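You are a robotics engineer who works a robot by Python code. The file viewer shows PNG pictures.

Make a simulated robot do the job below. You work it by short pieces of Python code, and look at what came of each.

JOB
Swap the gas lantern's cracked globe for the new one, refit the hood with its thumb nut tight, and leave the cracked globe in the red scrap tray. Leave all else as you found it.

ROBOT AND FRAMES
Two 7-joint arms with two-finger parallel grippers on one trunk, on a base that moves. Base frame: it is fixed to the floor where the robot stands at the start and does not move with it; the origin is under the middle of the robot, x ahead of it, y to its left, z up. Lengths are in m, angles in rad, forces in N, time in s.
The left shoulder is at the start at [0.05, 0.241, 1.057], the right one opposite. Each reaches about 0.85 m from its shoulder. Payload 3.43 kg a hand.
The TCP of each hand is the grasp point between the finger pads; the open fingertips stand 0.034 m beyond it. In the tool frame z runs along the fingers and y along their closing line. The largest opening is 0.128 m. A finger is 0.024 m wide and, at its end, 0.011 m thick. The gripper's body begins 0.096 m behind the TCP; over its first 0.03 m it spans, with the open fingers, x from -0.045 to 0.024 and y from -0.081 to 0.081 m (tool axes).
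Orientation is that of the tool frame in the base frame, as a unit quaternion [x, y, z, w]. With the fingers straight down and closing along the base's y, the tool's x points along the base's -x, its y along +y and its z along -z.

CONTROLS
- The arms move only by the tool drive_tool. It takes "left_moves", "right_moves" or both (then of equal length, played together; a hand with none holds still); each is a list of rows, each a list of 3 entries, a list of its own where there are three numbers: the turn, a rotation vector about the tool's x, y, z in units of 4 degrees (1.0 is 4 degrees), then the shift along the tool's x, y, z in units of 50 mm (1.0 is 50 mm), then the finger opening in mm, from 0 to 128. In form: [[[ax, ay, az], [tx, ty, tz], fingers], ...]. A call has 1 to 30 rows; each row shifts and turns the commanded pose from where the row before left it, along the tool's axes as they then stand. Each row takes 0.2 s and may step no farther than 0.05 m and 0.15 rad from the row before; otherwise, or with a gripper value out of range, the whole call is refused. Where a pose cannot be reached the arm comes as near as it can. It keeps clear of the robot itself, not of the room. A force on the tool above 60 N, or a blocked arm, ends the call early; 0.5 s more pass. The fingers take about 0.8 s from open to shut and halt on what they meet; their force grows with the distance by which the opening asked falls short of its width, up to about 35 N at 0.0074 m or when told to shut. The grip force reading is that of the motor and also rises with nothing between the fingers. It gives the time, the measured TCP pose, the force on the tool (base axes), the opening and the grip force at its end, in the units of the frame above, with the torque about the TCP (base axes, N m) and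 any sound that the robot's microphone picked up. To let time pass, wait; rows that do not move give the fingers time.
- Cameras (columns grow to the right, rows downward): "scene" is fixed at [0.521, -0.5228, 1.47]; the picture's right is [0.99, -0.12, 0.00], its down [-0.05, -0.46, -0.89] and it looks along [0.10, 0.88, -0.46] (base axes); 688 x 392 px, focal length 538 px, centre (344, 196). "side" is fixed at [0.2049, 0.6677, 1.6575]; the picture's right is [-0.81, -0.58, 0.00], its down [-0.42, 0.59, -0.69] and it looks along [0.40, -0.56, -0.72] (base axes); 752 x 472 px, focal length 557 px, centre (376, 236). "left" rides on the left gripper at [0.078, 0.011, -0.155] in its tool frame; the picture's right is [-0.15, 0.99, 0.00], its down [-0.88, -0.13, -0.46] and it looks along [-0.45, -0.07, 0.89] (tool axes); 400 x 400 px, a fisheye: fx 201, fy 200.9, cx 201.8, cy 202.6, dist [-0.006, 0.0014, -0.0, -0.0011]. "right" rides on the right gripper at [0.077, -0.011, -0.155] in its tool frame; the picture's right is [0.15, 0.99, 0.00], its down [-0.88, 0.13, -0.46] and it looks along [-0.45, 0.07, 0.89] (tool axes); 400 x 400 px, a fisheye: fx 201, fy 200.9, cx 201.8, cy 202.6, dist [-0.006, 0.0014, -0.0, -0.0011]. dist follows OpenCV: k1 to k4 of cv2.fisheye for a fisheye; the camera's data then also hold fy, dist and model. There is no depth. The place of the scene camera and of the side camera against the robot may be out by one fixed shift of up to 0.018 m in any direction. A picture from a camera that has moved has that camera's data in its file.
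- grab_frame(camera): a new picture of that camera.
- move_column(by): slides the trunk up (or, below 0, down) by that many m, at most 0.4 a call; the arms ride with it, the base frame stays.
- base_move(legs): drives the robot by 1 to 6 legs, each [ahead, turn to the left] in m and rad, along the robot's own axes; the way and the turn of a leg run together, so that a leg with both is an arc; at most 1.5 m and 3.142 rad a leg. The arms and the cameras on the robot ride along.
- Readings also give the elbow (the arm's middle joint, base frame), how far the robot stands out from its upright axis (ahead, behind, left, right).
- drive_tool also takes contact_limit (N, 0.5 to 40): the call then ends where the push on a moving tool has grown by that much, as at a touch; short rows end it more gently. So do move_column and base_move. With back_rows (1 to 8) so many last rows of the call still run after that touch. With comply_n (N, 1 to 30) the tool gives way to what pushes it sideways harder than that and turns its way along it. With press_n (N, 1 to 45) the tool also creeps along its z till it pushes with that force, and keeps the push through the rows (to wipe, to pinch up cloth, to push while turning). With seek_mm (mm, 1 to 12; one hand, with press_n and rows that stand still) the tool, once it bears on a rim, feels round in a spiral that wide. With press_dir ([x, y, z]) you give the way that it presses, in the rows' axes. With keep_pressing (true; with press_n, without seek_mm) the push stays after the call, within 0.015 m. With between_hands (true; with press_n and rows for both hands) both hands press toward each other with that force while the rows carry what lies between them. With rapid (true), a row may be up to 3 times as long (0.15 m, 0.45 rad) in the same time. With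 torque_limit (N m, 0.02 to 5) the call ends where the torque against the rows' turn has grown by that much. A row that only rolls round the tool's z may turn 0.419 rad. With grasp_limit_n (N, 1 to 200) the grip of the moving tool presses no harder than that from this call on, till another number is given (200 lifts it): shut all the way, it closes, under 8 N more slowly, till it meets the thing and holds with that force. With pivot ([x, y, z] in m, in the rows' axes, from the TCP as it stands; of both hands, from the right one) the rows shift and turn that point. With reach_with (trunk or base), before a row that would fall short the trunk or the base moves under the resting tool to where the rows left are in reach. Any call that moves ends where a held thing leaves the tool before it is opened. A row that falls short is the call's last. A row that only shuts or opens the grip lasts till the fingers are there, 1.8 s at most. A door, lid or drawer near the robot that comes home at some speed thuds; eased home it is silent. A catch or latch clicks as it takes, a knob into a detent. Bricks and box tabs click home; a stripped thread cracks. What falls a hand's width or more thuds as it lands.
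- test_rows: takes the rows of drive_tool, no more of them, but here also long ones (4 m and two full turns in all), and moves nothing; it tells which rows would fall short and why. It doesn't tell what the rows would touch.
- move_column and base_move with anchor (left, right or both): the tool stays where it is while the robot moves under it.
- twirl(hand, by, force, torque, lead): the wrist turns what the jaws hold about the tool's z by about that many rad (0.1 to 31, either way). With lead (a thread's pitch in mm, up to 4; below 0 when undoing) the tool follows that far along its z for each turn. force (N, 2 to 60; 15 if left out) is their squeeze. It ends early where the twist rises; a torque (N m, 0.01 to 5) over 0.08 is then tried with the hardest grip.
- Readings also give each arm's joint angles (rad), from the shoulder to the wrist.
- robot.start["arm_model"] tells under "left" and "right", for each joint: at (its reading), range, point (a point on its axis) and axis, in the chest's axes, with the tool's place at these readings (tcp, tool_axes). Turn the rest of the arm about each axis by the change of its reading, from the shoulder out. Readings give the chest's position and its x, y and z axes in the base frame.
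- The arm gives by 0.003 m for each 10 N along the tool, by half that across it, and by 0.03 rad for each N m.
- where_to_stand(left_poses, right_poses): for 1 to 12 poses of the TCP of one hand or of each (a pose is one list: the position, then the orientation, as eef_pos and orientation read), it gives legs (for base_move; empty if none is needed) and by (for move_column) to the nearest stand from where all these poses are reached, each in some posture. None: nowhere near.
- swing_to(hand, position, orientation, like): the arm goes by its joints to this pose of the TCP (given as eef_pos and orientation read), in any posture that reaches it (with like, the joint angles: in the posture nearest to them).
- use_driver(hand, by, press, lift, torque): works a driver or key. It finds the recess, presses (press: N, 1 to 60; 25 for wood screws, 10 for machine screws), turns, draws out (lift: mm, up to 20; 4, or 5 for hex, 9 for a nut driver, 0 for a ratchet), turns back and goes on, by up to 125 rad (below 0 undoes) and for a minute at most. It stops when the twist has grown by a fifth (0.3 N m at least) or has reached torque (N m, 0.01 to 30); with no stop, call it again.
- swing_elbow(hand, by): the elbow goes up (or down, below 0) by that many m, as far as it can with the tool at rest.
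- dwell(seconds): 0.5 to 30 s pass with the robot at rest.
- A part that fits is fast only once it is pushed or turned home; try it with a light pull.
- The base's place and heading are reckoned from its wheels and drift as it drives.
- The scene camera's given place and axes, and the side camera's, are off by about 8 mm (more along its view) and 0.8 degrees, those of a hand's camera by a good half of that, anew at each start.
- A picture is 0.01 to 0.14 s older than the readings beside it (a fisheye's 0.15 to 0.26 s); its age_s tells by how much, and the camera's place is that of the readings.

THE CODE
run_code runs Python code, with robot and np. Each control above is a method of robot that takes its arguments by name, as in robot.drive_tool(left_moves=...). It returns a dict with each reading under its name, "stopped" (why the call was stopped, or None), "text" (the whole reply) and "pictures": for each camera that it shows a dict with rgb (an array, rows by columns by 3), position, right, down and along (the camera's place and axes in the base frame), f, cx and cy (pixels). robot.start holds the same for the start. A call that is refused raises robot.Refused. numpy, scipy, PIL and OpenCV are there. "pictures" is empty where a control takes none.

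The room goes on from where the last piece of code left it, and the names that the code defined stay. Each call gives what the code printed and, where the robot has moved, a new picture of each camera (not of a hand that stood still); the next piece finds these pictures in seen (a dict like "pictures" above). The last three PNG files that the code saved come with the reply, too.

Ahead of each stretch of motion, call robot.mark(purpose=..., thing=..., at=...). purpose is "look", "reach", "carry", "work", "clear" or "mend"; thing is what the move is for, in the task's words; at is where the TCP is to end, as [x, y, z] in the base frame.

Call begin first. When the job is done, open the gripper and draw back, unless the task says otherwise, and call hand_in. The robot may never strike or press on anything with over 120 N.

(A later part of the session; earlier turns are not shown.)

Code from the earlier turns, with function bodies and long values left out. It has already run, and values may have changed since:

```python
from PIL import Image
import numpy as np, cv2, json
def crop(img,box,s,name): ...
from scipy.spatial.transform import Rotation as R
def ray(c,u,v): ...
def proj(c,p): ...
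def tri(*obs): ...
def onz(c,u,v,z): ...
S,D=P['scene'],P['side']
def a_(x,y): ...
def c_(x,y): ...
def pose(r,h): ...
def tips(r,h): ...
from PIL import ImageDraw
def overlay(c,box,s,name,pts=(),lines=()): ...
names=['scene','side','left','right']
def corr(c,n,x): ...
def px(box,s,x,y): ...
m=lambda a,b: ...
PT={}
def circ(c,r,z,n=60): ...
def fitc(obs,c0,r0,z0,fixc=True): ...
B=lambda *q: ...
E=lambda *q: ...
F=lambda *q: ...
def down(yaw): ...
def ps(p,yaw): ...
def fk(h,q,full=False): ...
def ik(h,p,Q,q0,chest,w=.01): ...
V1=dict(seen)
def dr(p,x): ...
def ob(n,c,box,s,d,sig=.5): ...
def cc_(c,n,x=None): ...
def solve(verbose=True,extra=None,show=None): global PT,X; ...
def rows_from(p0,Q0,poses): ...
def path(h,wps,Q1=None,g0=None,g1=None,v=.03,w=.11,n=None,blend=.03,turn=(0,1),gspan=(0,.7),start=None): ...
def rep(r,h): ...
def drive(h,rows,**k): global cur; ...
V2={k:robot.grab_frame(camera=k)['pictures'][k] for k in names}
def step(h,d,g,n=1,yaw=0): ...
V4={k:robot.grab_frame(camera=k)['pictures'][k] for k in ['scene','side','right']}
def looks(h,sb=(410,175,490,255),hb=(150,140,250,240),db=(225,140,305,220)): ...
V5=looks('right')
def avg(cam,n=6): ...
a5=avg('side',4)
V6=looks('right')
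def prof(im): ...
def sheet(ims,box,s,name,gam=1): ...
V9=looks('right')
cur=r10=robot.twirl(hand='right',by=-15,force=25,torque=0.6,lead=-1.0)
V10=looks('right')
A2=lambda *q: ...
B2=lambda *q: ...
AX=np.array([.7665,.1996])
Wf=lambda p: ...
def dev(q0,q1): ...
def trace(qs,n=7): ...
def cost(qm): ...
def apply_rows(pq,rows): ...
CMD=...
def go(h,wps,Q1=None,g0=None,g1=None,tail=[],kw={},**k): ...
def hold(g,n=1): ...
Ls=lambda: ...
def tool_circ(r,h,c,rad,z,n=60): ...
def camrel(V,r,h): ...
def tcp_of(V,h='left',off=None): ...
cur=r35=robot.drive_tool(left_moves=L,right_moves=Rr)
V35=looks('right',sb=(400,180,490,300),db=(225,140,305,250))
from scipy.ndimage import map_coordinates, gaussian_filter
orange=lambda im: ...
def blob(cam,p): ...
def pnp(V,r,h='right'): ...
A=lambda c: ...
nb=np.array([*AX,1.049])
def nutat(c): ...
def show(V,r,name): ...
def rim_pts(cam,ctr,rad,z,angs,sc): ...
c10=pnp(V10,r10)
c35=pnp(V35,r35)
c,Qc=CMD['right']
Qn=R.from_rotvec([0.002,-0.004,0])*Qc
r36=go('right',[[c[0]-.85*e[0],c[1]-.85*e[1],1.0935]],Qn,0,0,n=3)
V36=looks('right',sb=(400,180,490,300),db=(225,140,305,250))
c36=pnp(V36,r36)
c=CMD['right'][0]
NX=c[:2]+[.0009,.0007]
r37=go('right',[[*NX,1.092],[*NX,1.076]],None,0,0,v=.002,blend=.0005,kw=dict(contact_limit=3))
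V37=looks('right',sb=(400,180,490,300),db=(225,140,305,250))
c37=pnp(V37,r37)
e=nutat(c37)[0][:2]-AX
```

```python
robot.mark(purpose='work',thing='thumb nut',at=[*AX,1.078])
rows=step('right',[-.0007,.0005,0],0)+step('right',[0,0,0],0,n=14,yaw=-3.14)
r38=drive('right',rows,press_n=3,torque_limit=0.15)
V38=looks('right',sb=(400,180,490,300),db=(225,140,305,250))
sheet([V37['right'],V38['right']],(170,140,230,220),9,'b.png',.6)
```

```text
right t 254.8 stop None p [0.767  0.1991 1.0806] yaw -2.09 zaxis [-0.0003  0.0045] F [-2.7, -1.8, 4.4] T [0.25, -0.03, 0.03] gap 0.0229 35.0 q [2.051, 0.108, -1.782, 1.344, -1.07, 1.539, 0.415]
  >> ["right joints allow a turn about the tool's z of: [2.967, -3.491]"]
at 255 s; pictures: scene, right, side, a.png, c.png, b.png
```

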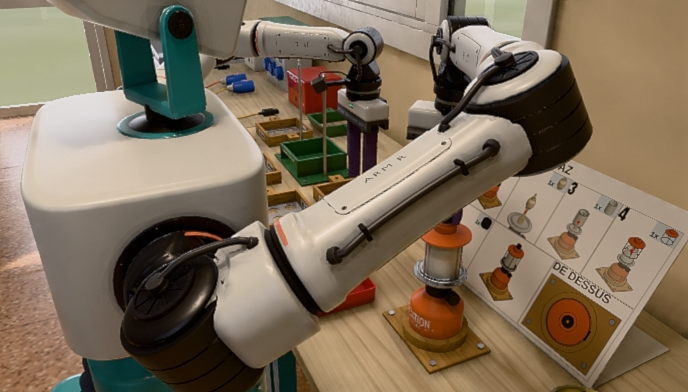

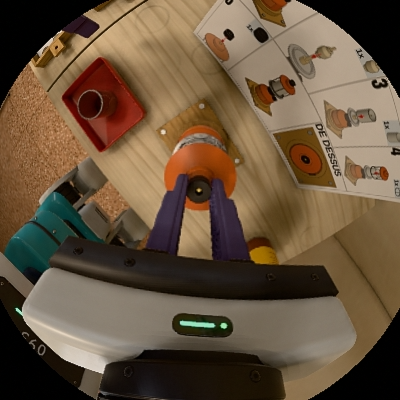

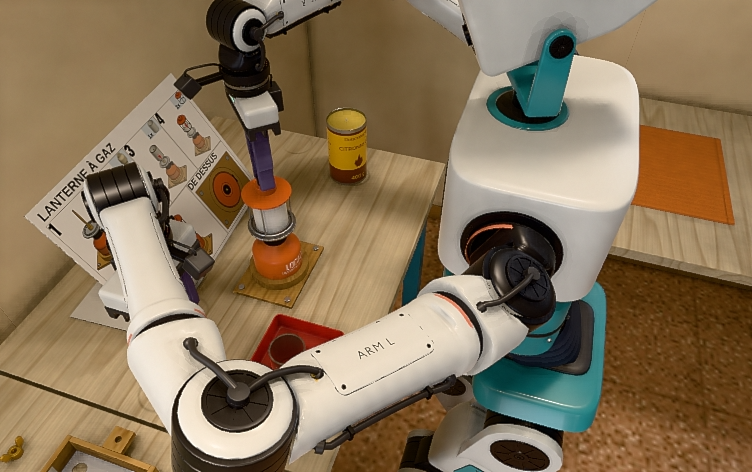

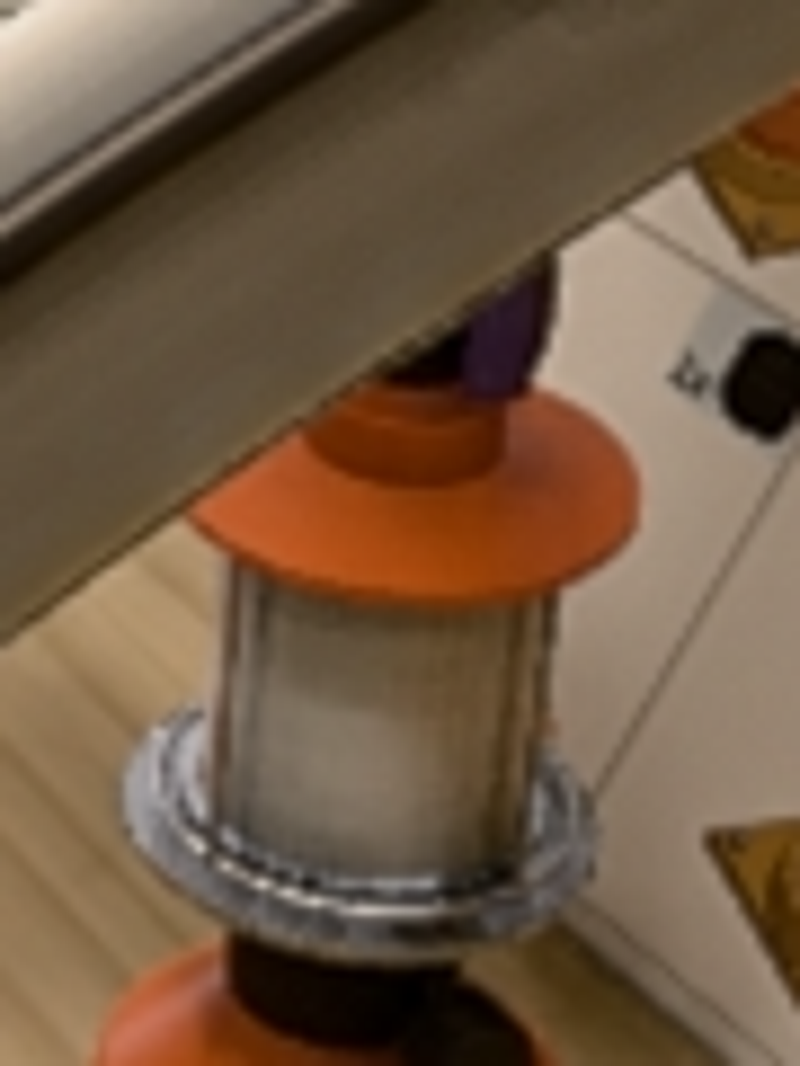

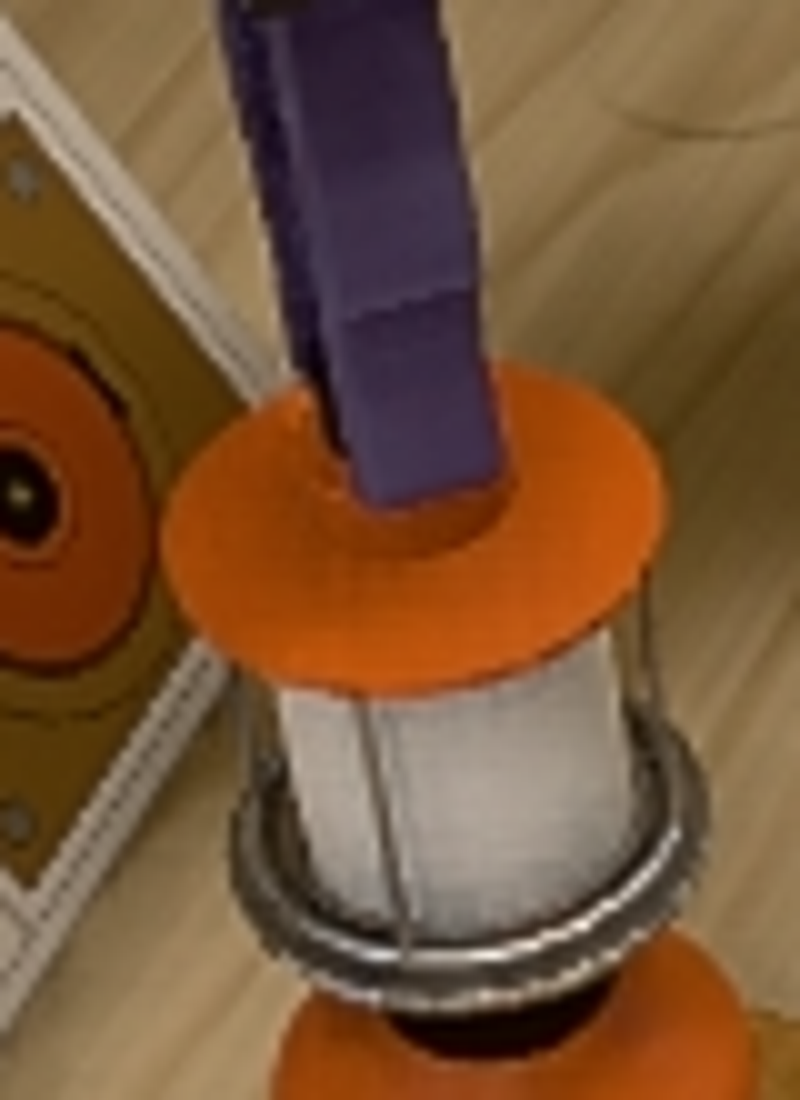

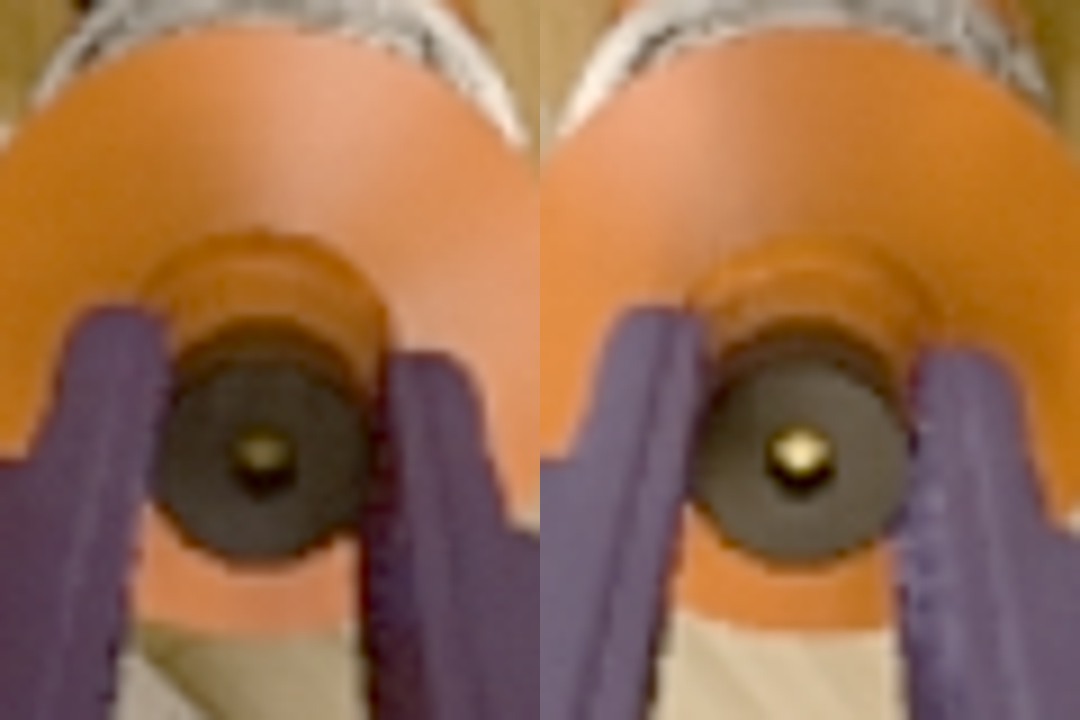

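```python
p,Q=pose(cur,'right')
drive('right',[[(Q.inv().apply([.005,0,0])/np.radians(4)).tolist(),(Q.inv().apply([-.0006,-.0004,.001])/.05).tolist(),0]])
cur=r39=robot.twirl(hand='right',by=28,force=25,torque=0.25,lead=0.7);rep(cur,'right')
V39=looks('right',sb=(400,180,490,300),db=(225,140,305,250))
sheet([V5['right'],V38['right'],V39['right']],(170,140,230,220),9,'b.png',.6)
```

```text
right t 255.1 stop None p [0.767  0.1991 1.0806] yaw -2.096 zaxis [-0.001   0.0017] F [-0.8, -0.5, 3.2] T [-0.02, 0.0, 0.04] gap 0.0229 34.2 q [2.053, 0.11, -1.782, 1.349, -1.07, 1.538, 0.424]
  >> ["right joints allow a turn about the tool's z of: [2.967, -3.491]"]
right t 316.4 stop None p [0.7666 0.1999 1.0788] yaw 1.619 zaxis [0.0039 0.0128] F [1.3, 0.7, -0.1] T [-0.05, -0.03, 0.03] gap 0.0366 0.1 q [2.021, 0.124, -1.738, 1.365, -1.115, 1.552, 3.012]
  >> ['fingers rolled: 18.326', 'strokes: 7']
at 316 s; pictures: scene, right, side, a.png, c.png, b.png
```

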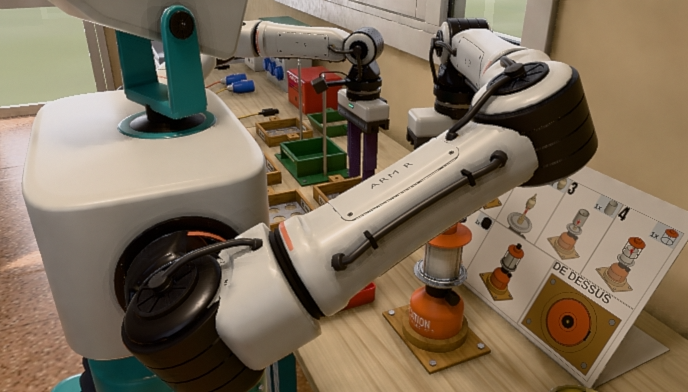

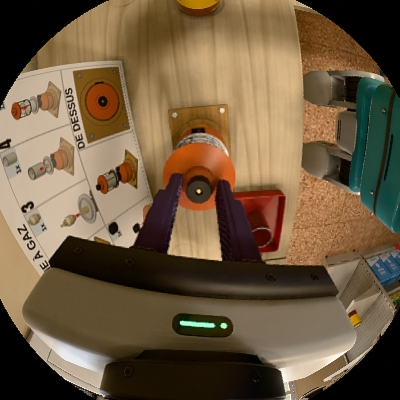

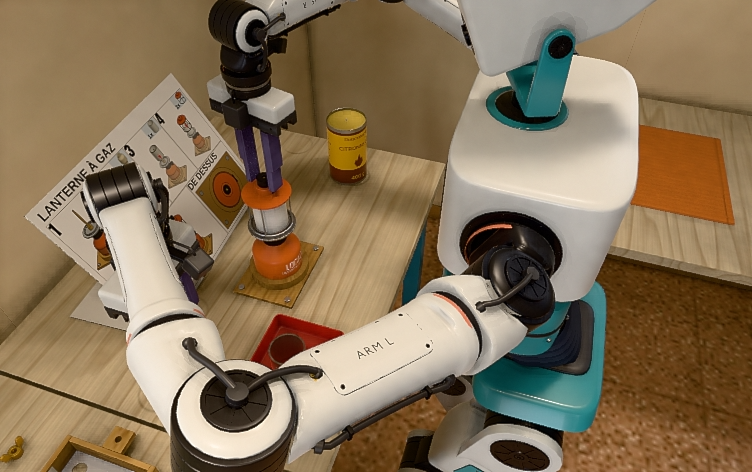

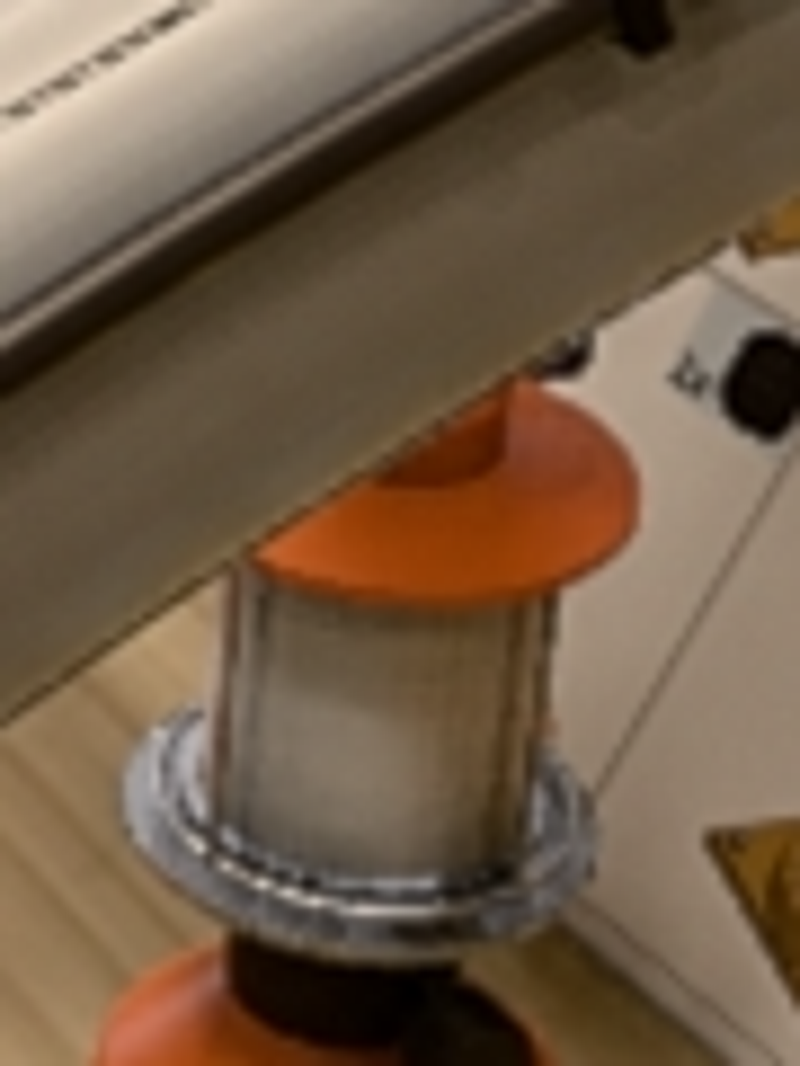

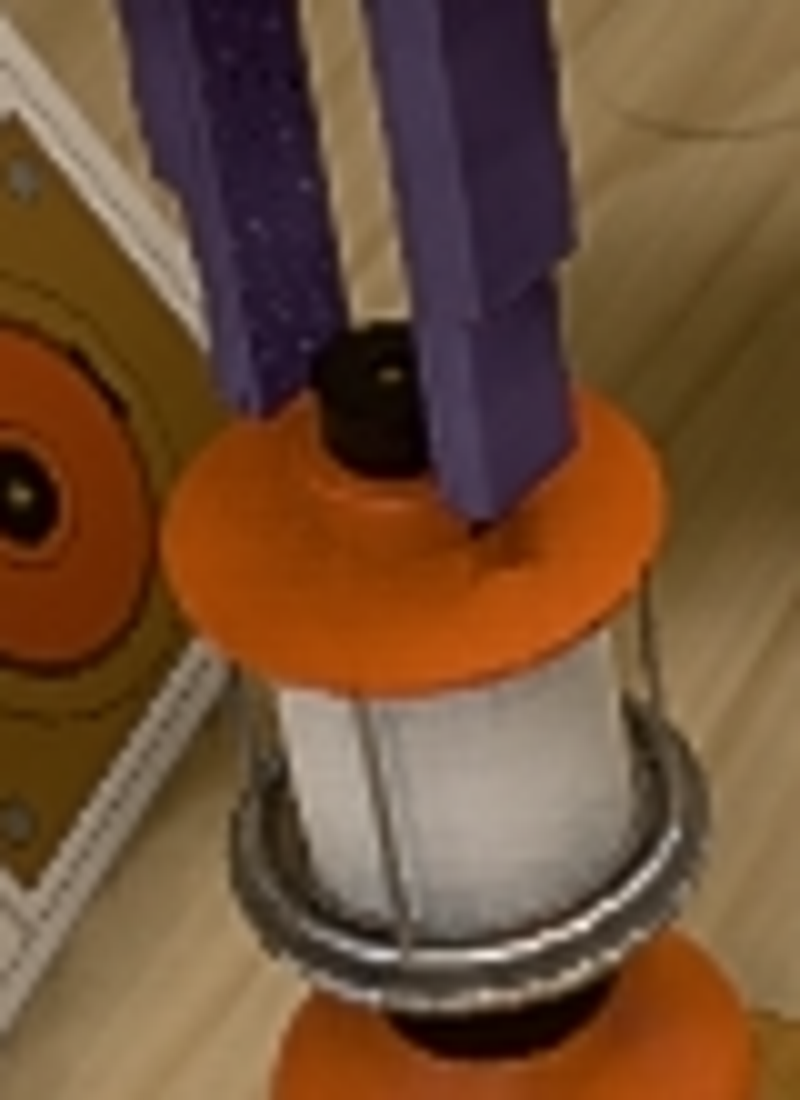

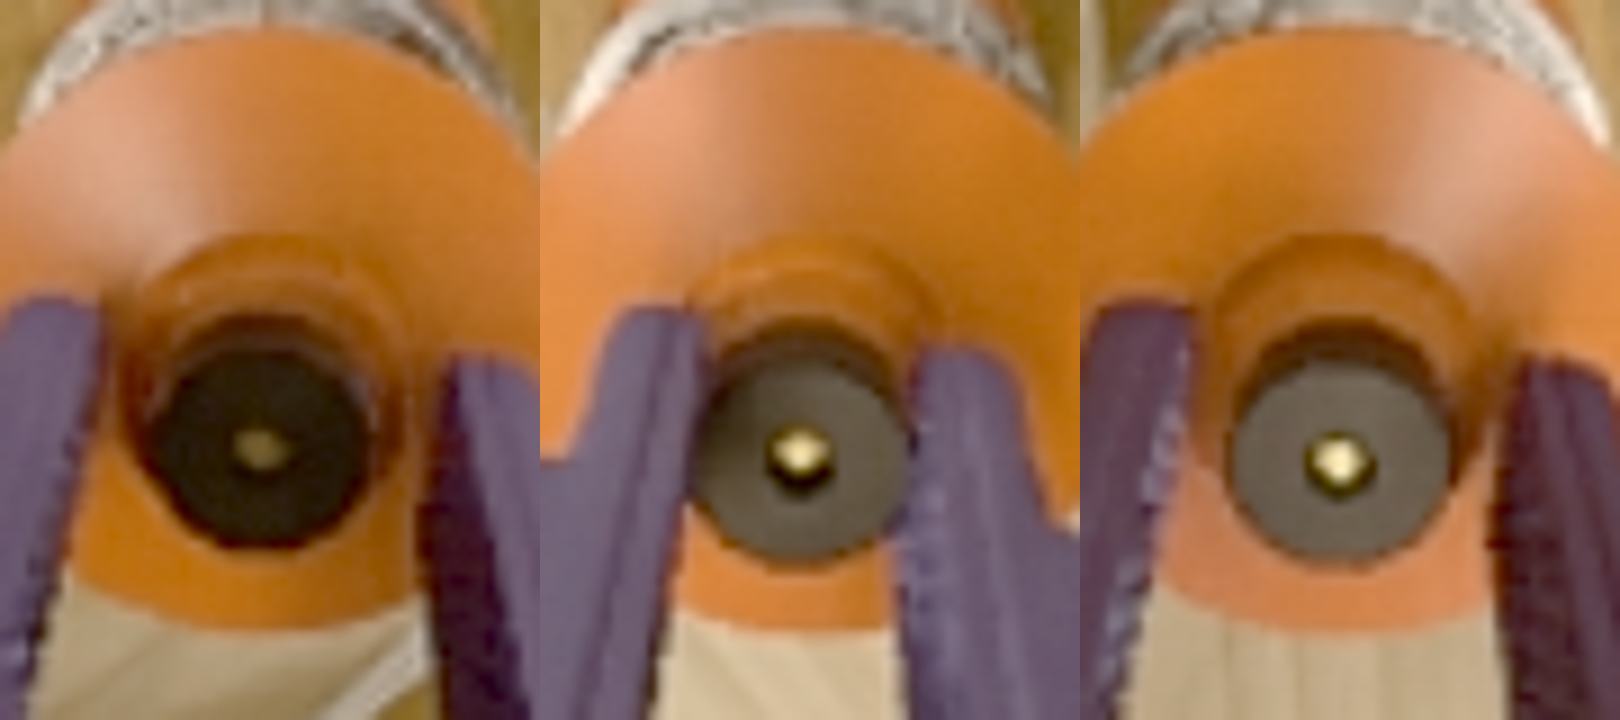

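```python
prof(V39['side']['rgb'])
cur=r40=robot.twirl(hand='right',by=10,force=35,torque=0.25,lead=0.5);rep(cur,'right')
V40=looks('right',sb=(400,180,490,300),db=(225,140,305,250));prof(V40['side']['rgb']);prof(V2['side']['rgb'])
sheet([V5['right'],V39['right'],V40['right']],(170,140,230,220),9,'b.png',.6)
```

```text
[124. 128. 138.  48.  24.  25.  18.] [ 20.  19.  19.  38. 104. 119. 154.] [16. 14. 48. 24. 17. 18.]
right t 348.1 stop the twist at the wrist rose to the torque asked for p [0.7669 0.1998 1.0788] yaw -1.25 zaxis [-0.003   0.0095] F [0.8, -0.5, -0.1] T [0.01, 0.04, -0.02] gap 0.037 0.0 q [1.791, 0.126, -1.421, 1.36, -1.389, 1.778, -0.33]
  >> ['fingers rolled: 3.526', 'strokes: 4', 'stopped: the twist at the wrist rose to the torque asked for']
[142. 144. 156.  66.  18.  21.  21.] [ 25.  25.  23.  38. 104. 130. 170.] [20. 14. 47. 37. 18. 17.]
[145. 146. 160.  69.  18.  20.  19.] [ 26.  26.  24.  39. 110. 133. 155.] [18. 18. 55. 44. 23. 22.]
at 348 s; pictures: scene, right, side, a.png, c.png, b.png
```

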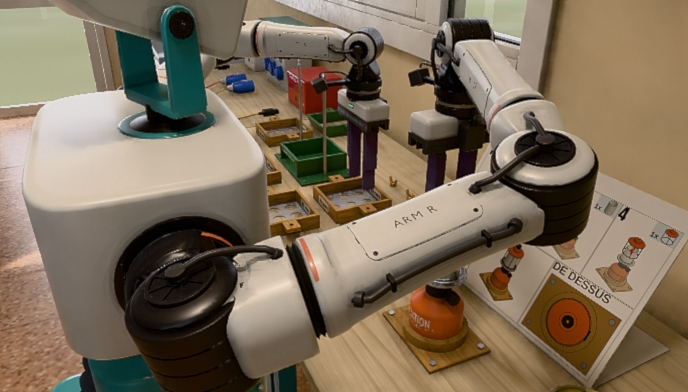

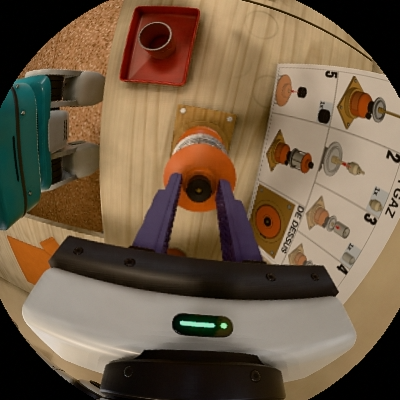

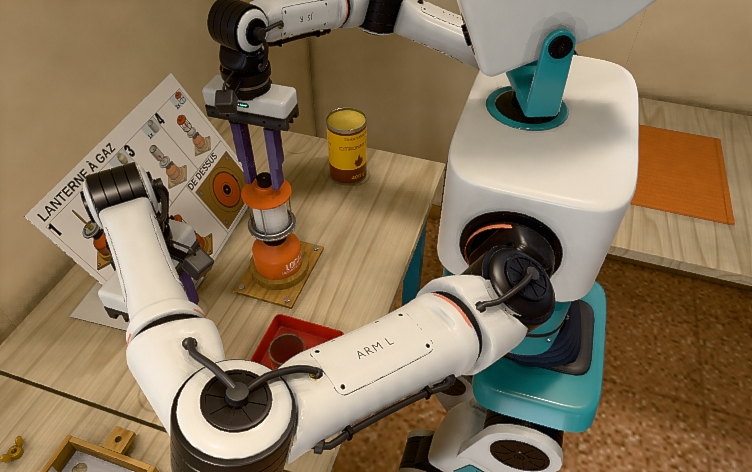

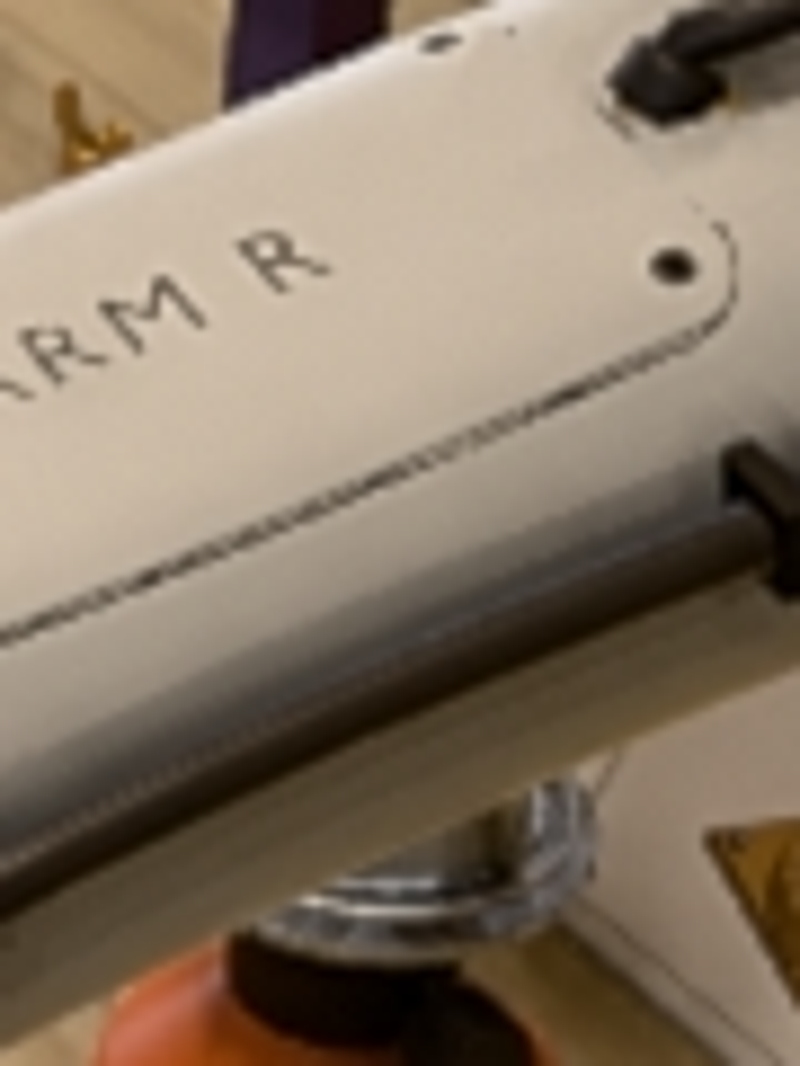

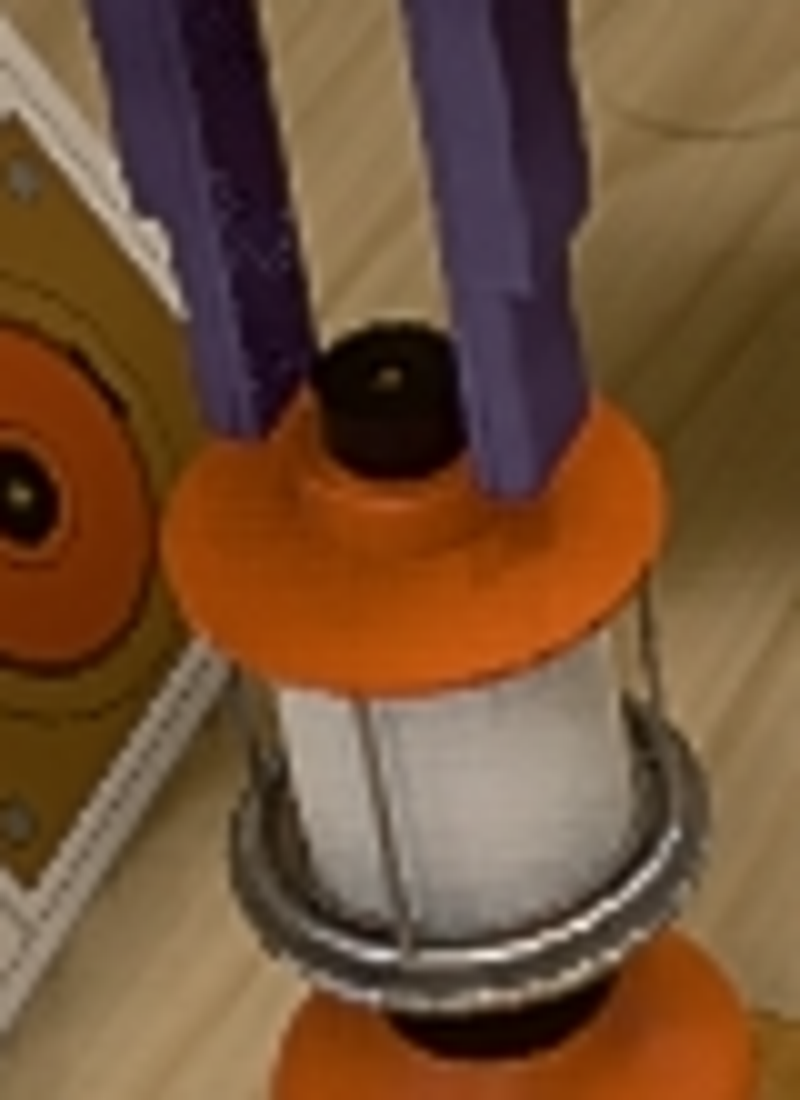

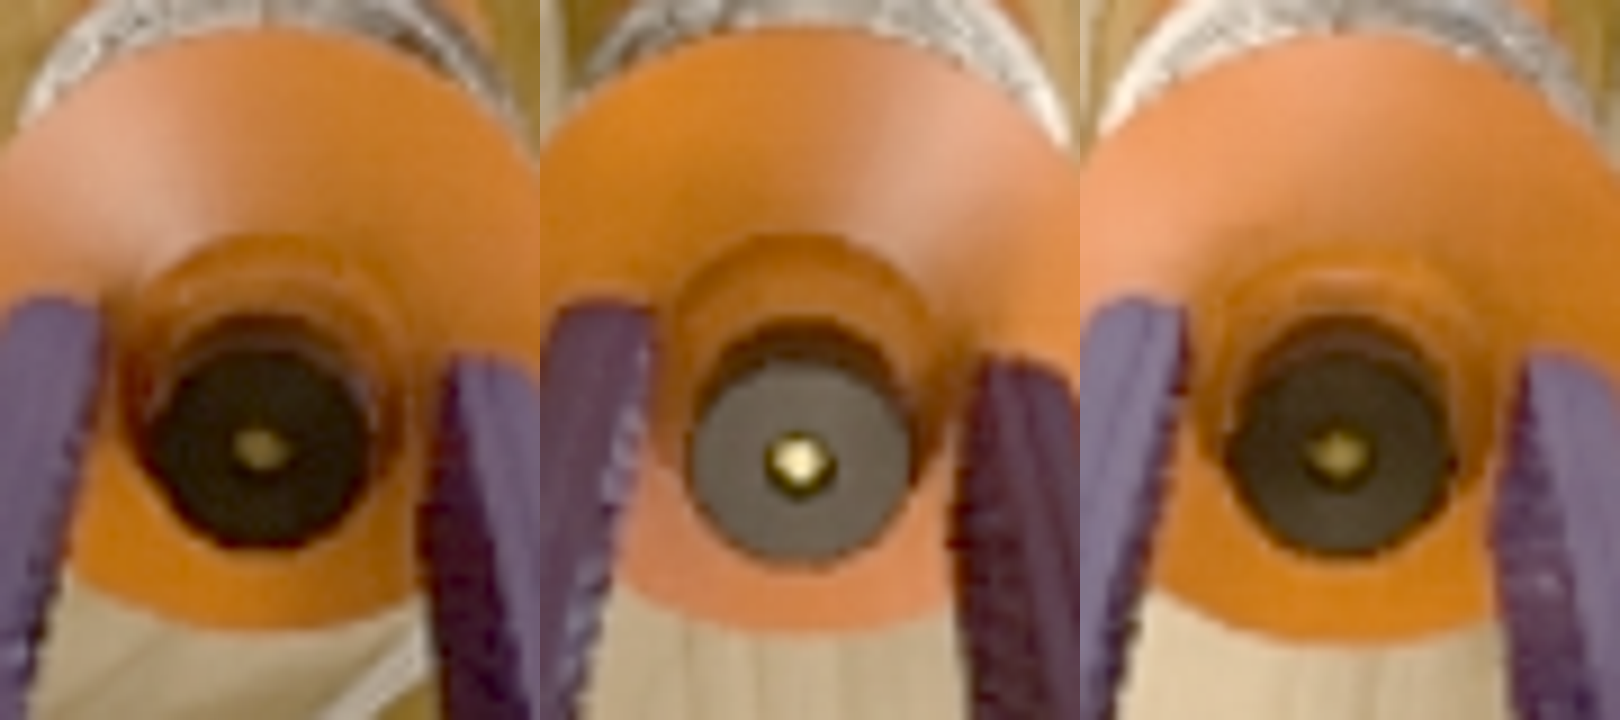

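```python
a40=avg('side',6)
def cov(im):
    a=np.asarray(im,float)[...,0]
    top=a[169:176,260:268];bg=top[:2].mean(0);dk=a[175:177,261:262].mean()
    t=((bg-top[2:])/(bg-dk)).sum(0)
    bot=a[184:191,263:269];bg2=bot[-2:].mean(0);dk2=bot[:2].mean()
    b=((bg2-bot[:-2])/(bg2-dk2)).sum(0)
    return np.round(t,2),round(t[1:6].mean(),3),np.round(b,2)
for nm,im in(('start',D['rgb']),('V1',V1['side']['rgb']),('V2',V2['side']['rgb']),('V4',V4['side']['rgb']),('a5',a5),('V6',V6['side']['rgb']),('V39',V39['side']['rgb']),('V40',V40['side']['rgb']),('a40',a40)):
    print(nm,*cov(im))
sheet([{'rgb':a5},V39['side'],{'rgb':a40}],(250,165,280,200),16,'a.png',.6)
print(np.round(a5[170:175,258:272,0]));print(np.round(a40[170:175,258:272,0]))
print(r40['text'])
```

```text
start [2.84 3.22 3.36 3.78 3.54 3.58 3.57 3.62] 3.497 [4.15 4.18 4.21 4.08 3.88 3.49]
V1 [2.83 3.22 3.37 3.75 3.73 3.56 3.56 3.61] 3.526 [4.24 4.3  4.29 4.13 3.93 3.52]
V2 [2.77 3.13 3.29 3.65 3.65 3.51 3.5  3.51] 3.444 [4.21 4.25 4.23 4.08 3.89 3.49]
V4 [2.69 3.1  3.24 3.57 3.52 3.41 3.42 3.49] 3.369 [4.21 4.29 4.27 4.2  4.03 3.72]
a5 [2.75 3.11 3.28 3.62 3.62 3.46 3.51 3.53] 3.419 [4.28 4.31 4.28 4.12 3.93 3.55]
V6 [2.71 3.11 3.28 3.63 3.58 3.45 3.47 3.6 ] 3.411 [4.44 4.17 4.24 4.12 3.95 3.61]
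V39 [ 3.53  3.35  3.7   3.75  3.71  3.91  2.   -1.09] 3.683 [4.35 4.47 4.48 4.56 4.14 2.45]
V40 [2.78 3.14 3.55 3.41 3.32 3.54 3.38 3.43] 3.393 [4.23 4.31 4.24 4.2  4.05 3.73]
a40 [2.77 3.15 3.52 3.38 3.28 3.5  3.34 3.4 ] 3.364 [4.26 4.33 4.22 4.19 4.04 3.75]
[[148. 163. 160. 154. 148. 147. 150. 152. 151. 153. 144. 140. 131. 126.]
 [158. 161. 157. 153. 154. 163. 169. 166. 164. 158. 146. 135. 124. 124.]
 [164. 164. 167. 126.  98.  54.  53.  72.  70.  75. 135. 137. 129. 133.]
 [174. 106.  56.  35.  26.  11.  10.  15.  14.  15.  41.  67. 131. 138.]
 [ 64.  27.  10.  14.  14.  17.  18.  16.  15.  14.  11.  13.  55. 141.]]
[[140. 154. 152. 148. 142. 141. 143. 147. 146. 148. 142. 124.  76.  72.]
 [149. 153. 150. 148. 149. 154. 162. 161. 160. 152. 142. 134.  78.  74.]
 [156. 157. 160. 118.  70.  70.  73.  52.  71.  78. 128. 132.  81.  78.]
 [143.  98.  52.  32.  16.  19.  22.  18.  21.  20.  38.  62.  95.  81.]
 [ 59.  24.  11.  14.  18.  20.  22.  24.  22.  20.  16.  19.  58.  80.]]
t: 348.1
left_eef_pos: [0.6796, 0.4711, 1.0204]
left_orientation: [-0.149, 0.989, 0.001, -0.001]
left_contact_force: [-0.3, -0.6, 0.3]
left_mean force: [0.15, -0.15, -0.03]
left_wrist_torque: [-0.03, 0.02, 0.02]
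left_finger_gap: 0.0518
left_grasp_force: 0.1
left_joint angles: [2.03, 0.995, -1.909, 1.787, -1.323, 1.573, -2.384]
left_elbow: [0.4018, 0.5855, 1.2545]
right_eef_pos: [0.7669, 0.1998, 1.0788]
right_orientation: [0.585, 0.811, 0.003, -0.004]
right_contact_force: [0.8, -0.5, -0.1]
right_mean force: [-0.15, -0.17, -0.01]
right_wrist_torque: [0.01, 0.04, -0.02]
right_finger_gap: 0.037
right_grasp_force: 0.0
right_joint angles: [1.791, 0.126, -1.421, 1.36, -1.389, 1.778, -0.33]
right_elbow: [0.7435, -0.0977, 1.2453]
trunk travel left (down, up): [-0.347, 0.054]
robot x, y, heading: [0.3312, 0.0548, 0.293]
stands out: [0.523, 0.28, 0.56, 0.322]
chest position: [0.3327, 0.0523, 1.1758]
chest axes: [[0.9583, 0.2859, 0.0], [-0.2859, 0.9583, 0.0], [0.0, 0.0, 1.0]]
fingers rolled: 3.526
strokes: 4
stopped: the twist at the wrist rose to the torque asked for
at 348 s; pictures: a.png
```

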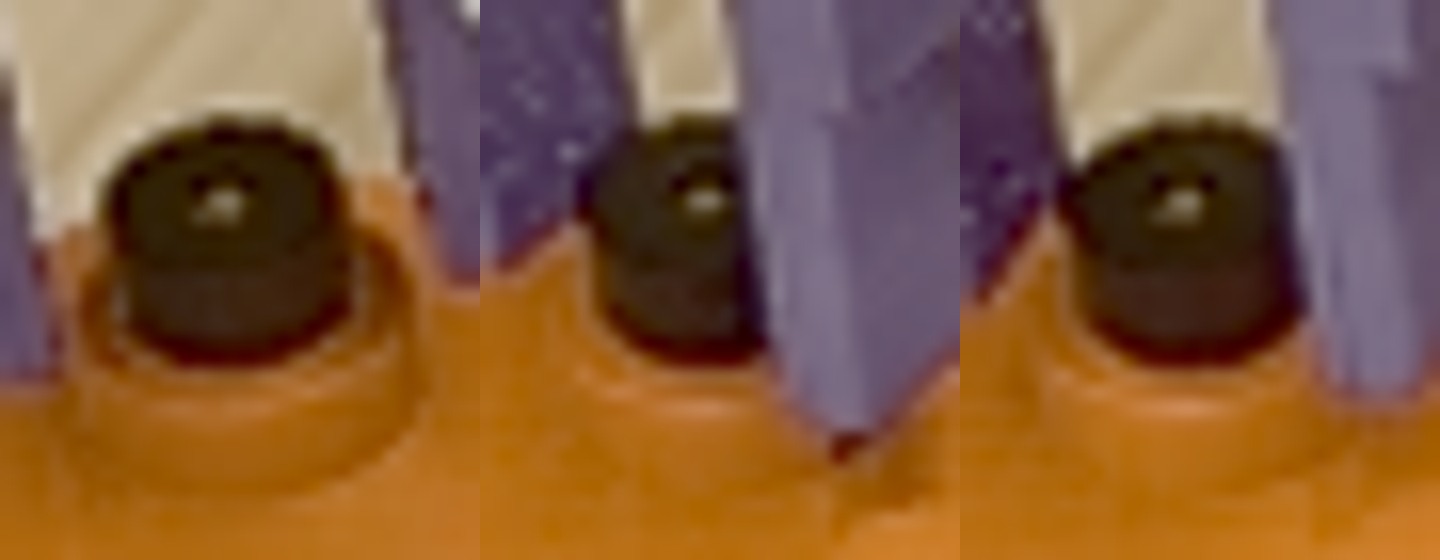

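```python
CMD['right']=pose(cur,'right');c=CMD['right'][0]
END=[.72,-.06,1.15]
wp=[[c[0],c[1],1.15],END]
print(robot.test_rows(right_moves=path('right',wp,None,38,110,v=.033,blend=.04,start=CMD['right']))['text'])
robot.mark(purpose='clear',thing='thumb nut',at=END)
r41=go('right',wp,None,38,110,v=.033,blend=.04)
V41={k:robot.grab_frame(camera=k)['pictures'][k] for k in names}
sheet([S,V41['scene']],(270,190,500,380),4,'a.png')
sheet([D,V41['side']],(220,95,390,320),5,'b.png')
crop(V41['left']['rgb'],(0,30,240,270),4,'c.png')
```

```text
every row is in reach
right t 351.1 stop None p [ 0.7216 -0.0624  1.1507] yaw -1.247 zaxis [-0.0034  0.0123] F [1.2, 0.1, -1.1] T [-0.01, 0.01, 0.03] gap 0.1101 0.0 q [2.126, 0.937, -1.477, 2.023, -1.012, 1.881, -0.408]
  >> ["right joints allow a turn about the tool's z of: [3.84, -2.618]"]
   cmd [ 0.72 -0.06  1.15] err mm [ 1.6 -2.4  0.7]
at 351 s; pictures: scene, right, side, a.png, b.png, c.png
```

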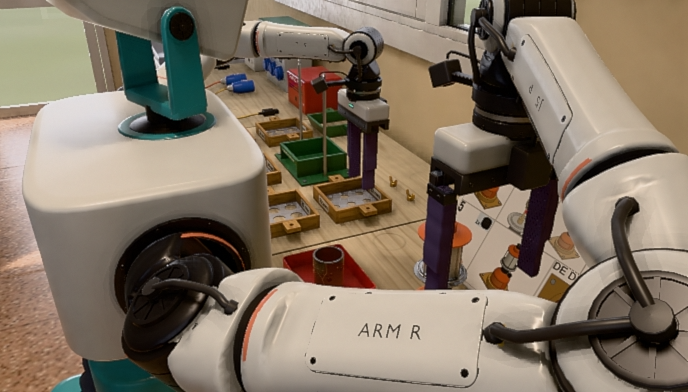

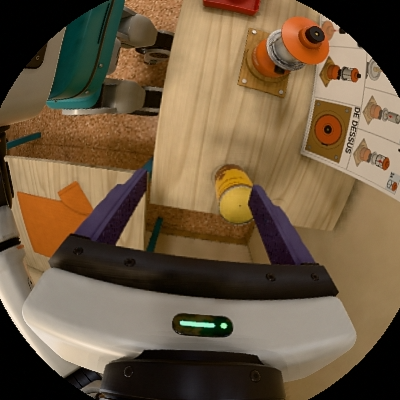

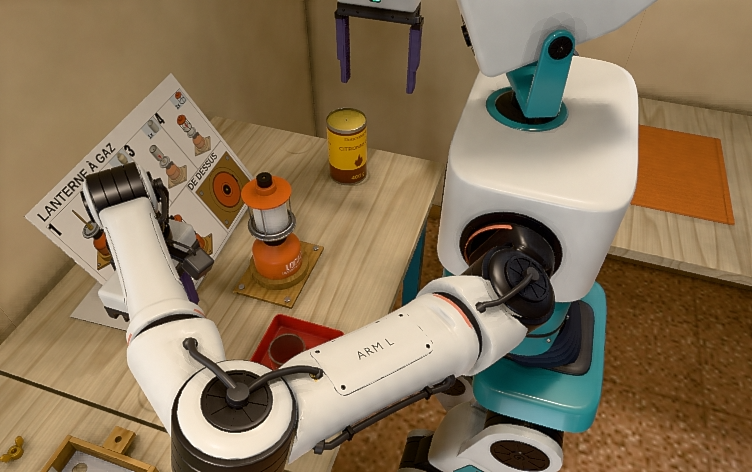

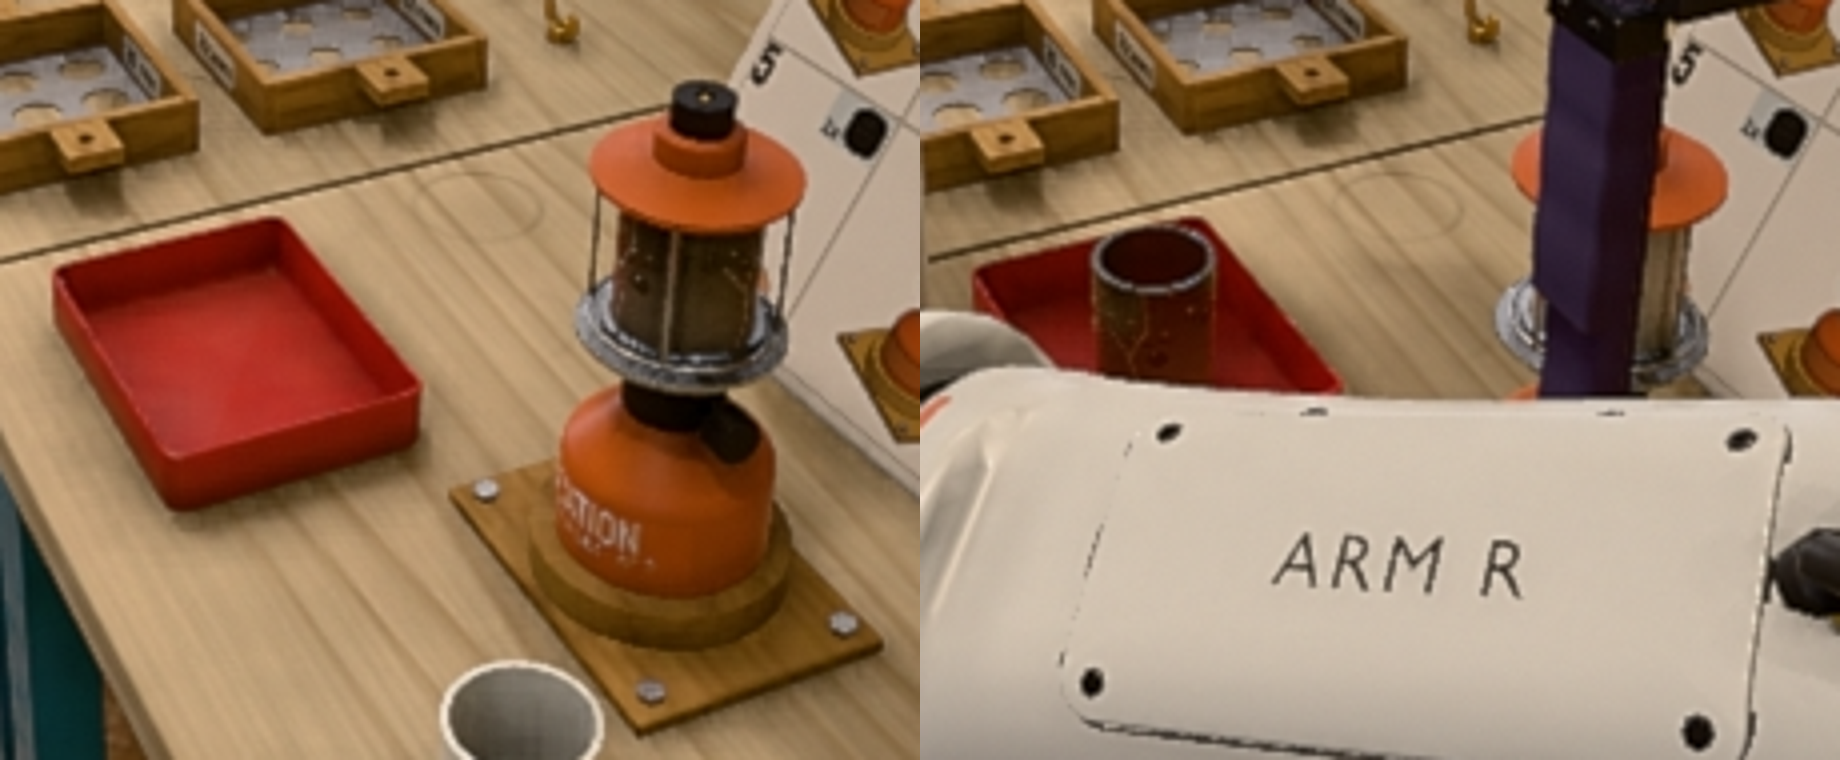

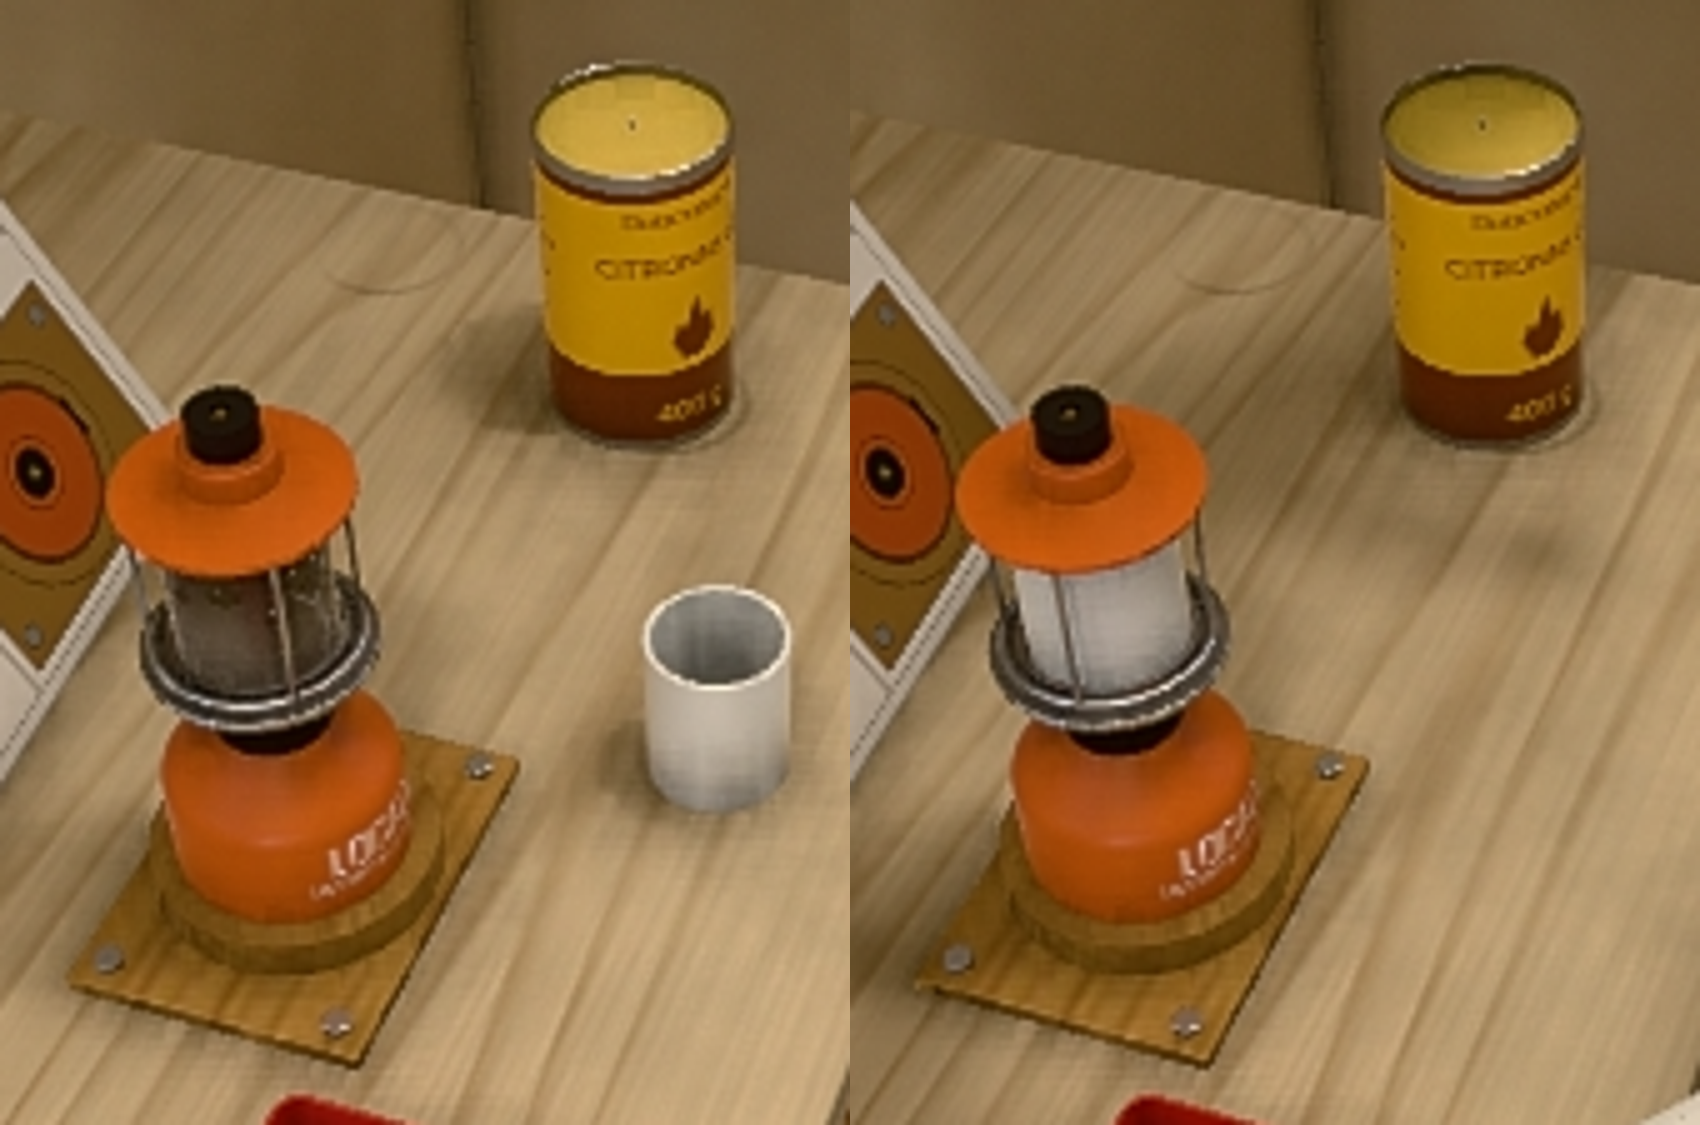

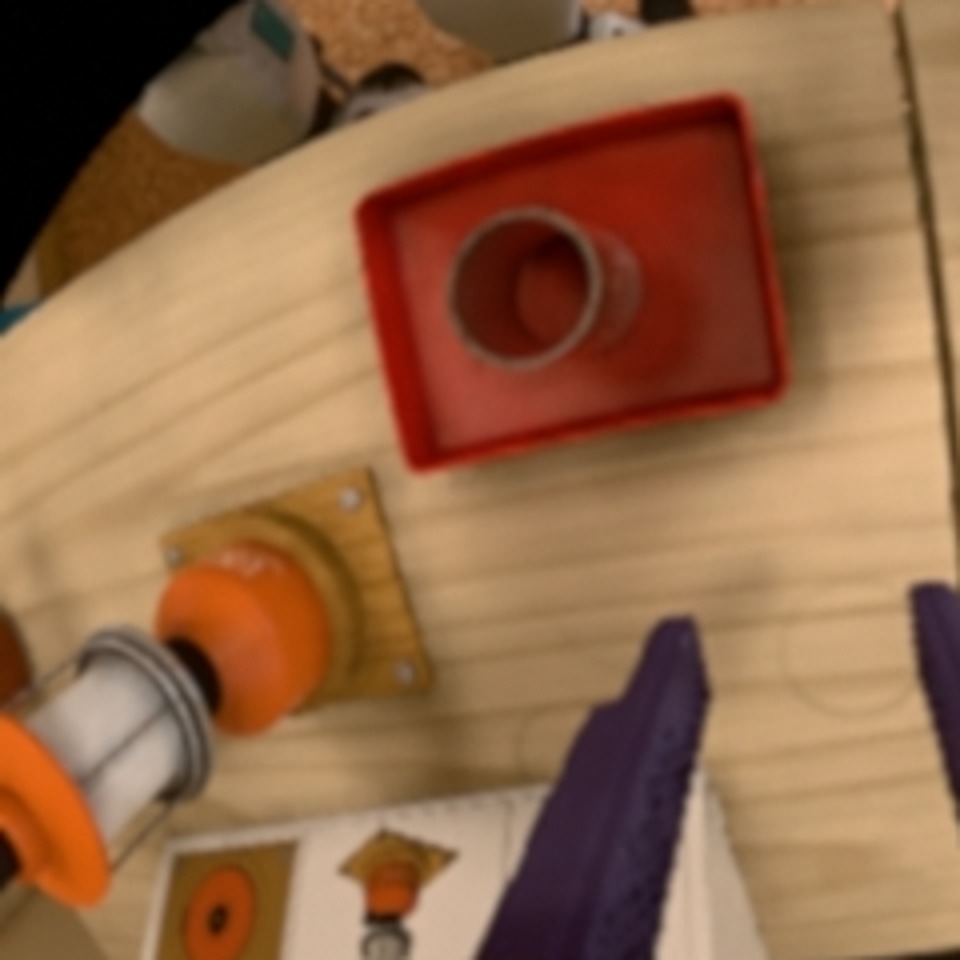

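Request:
hand_in()

```text
Handed in.
```

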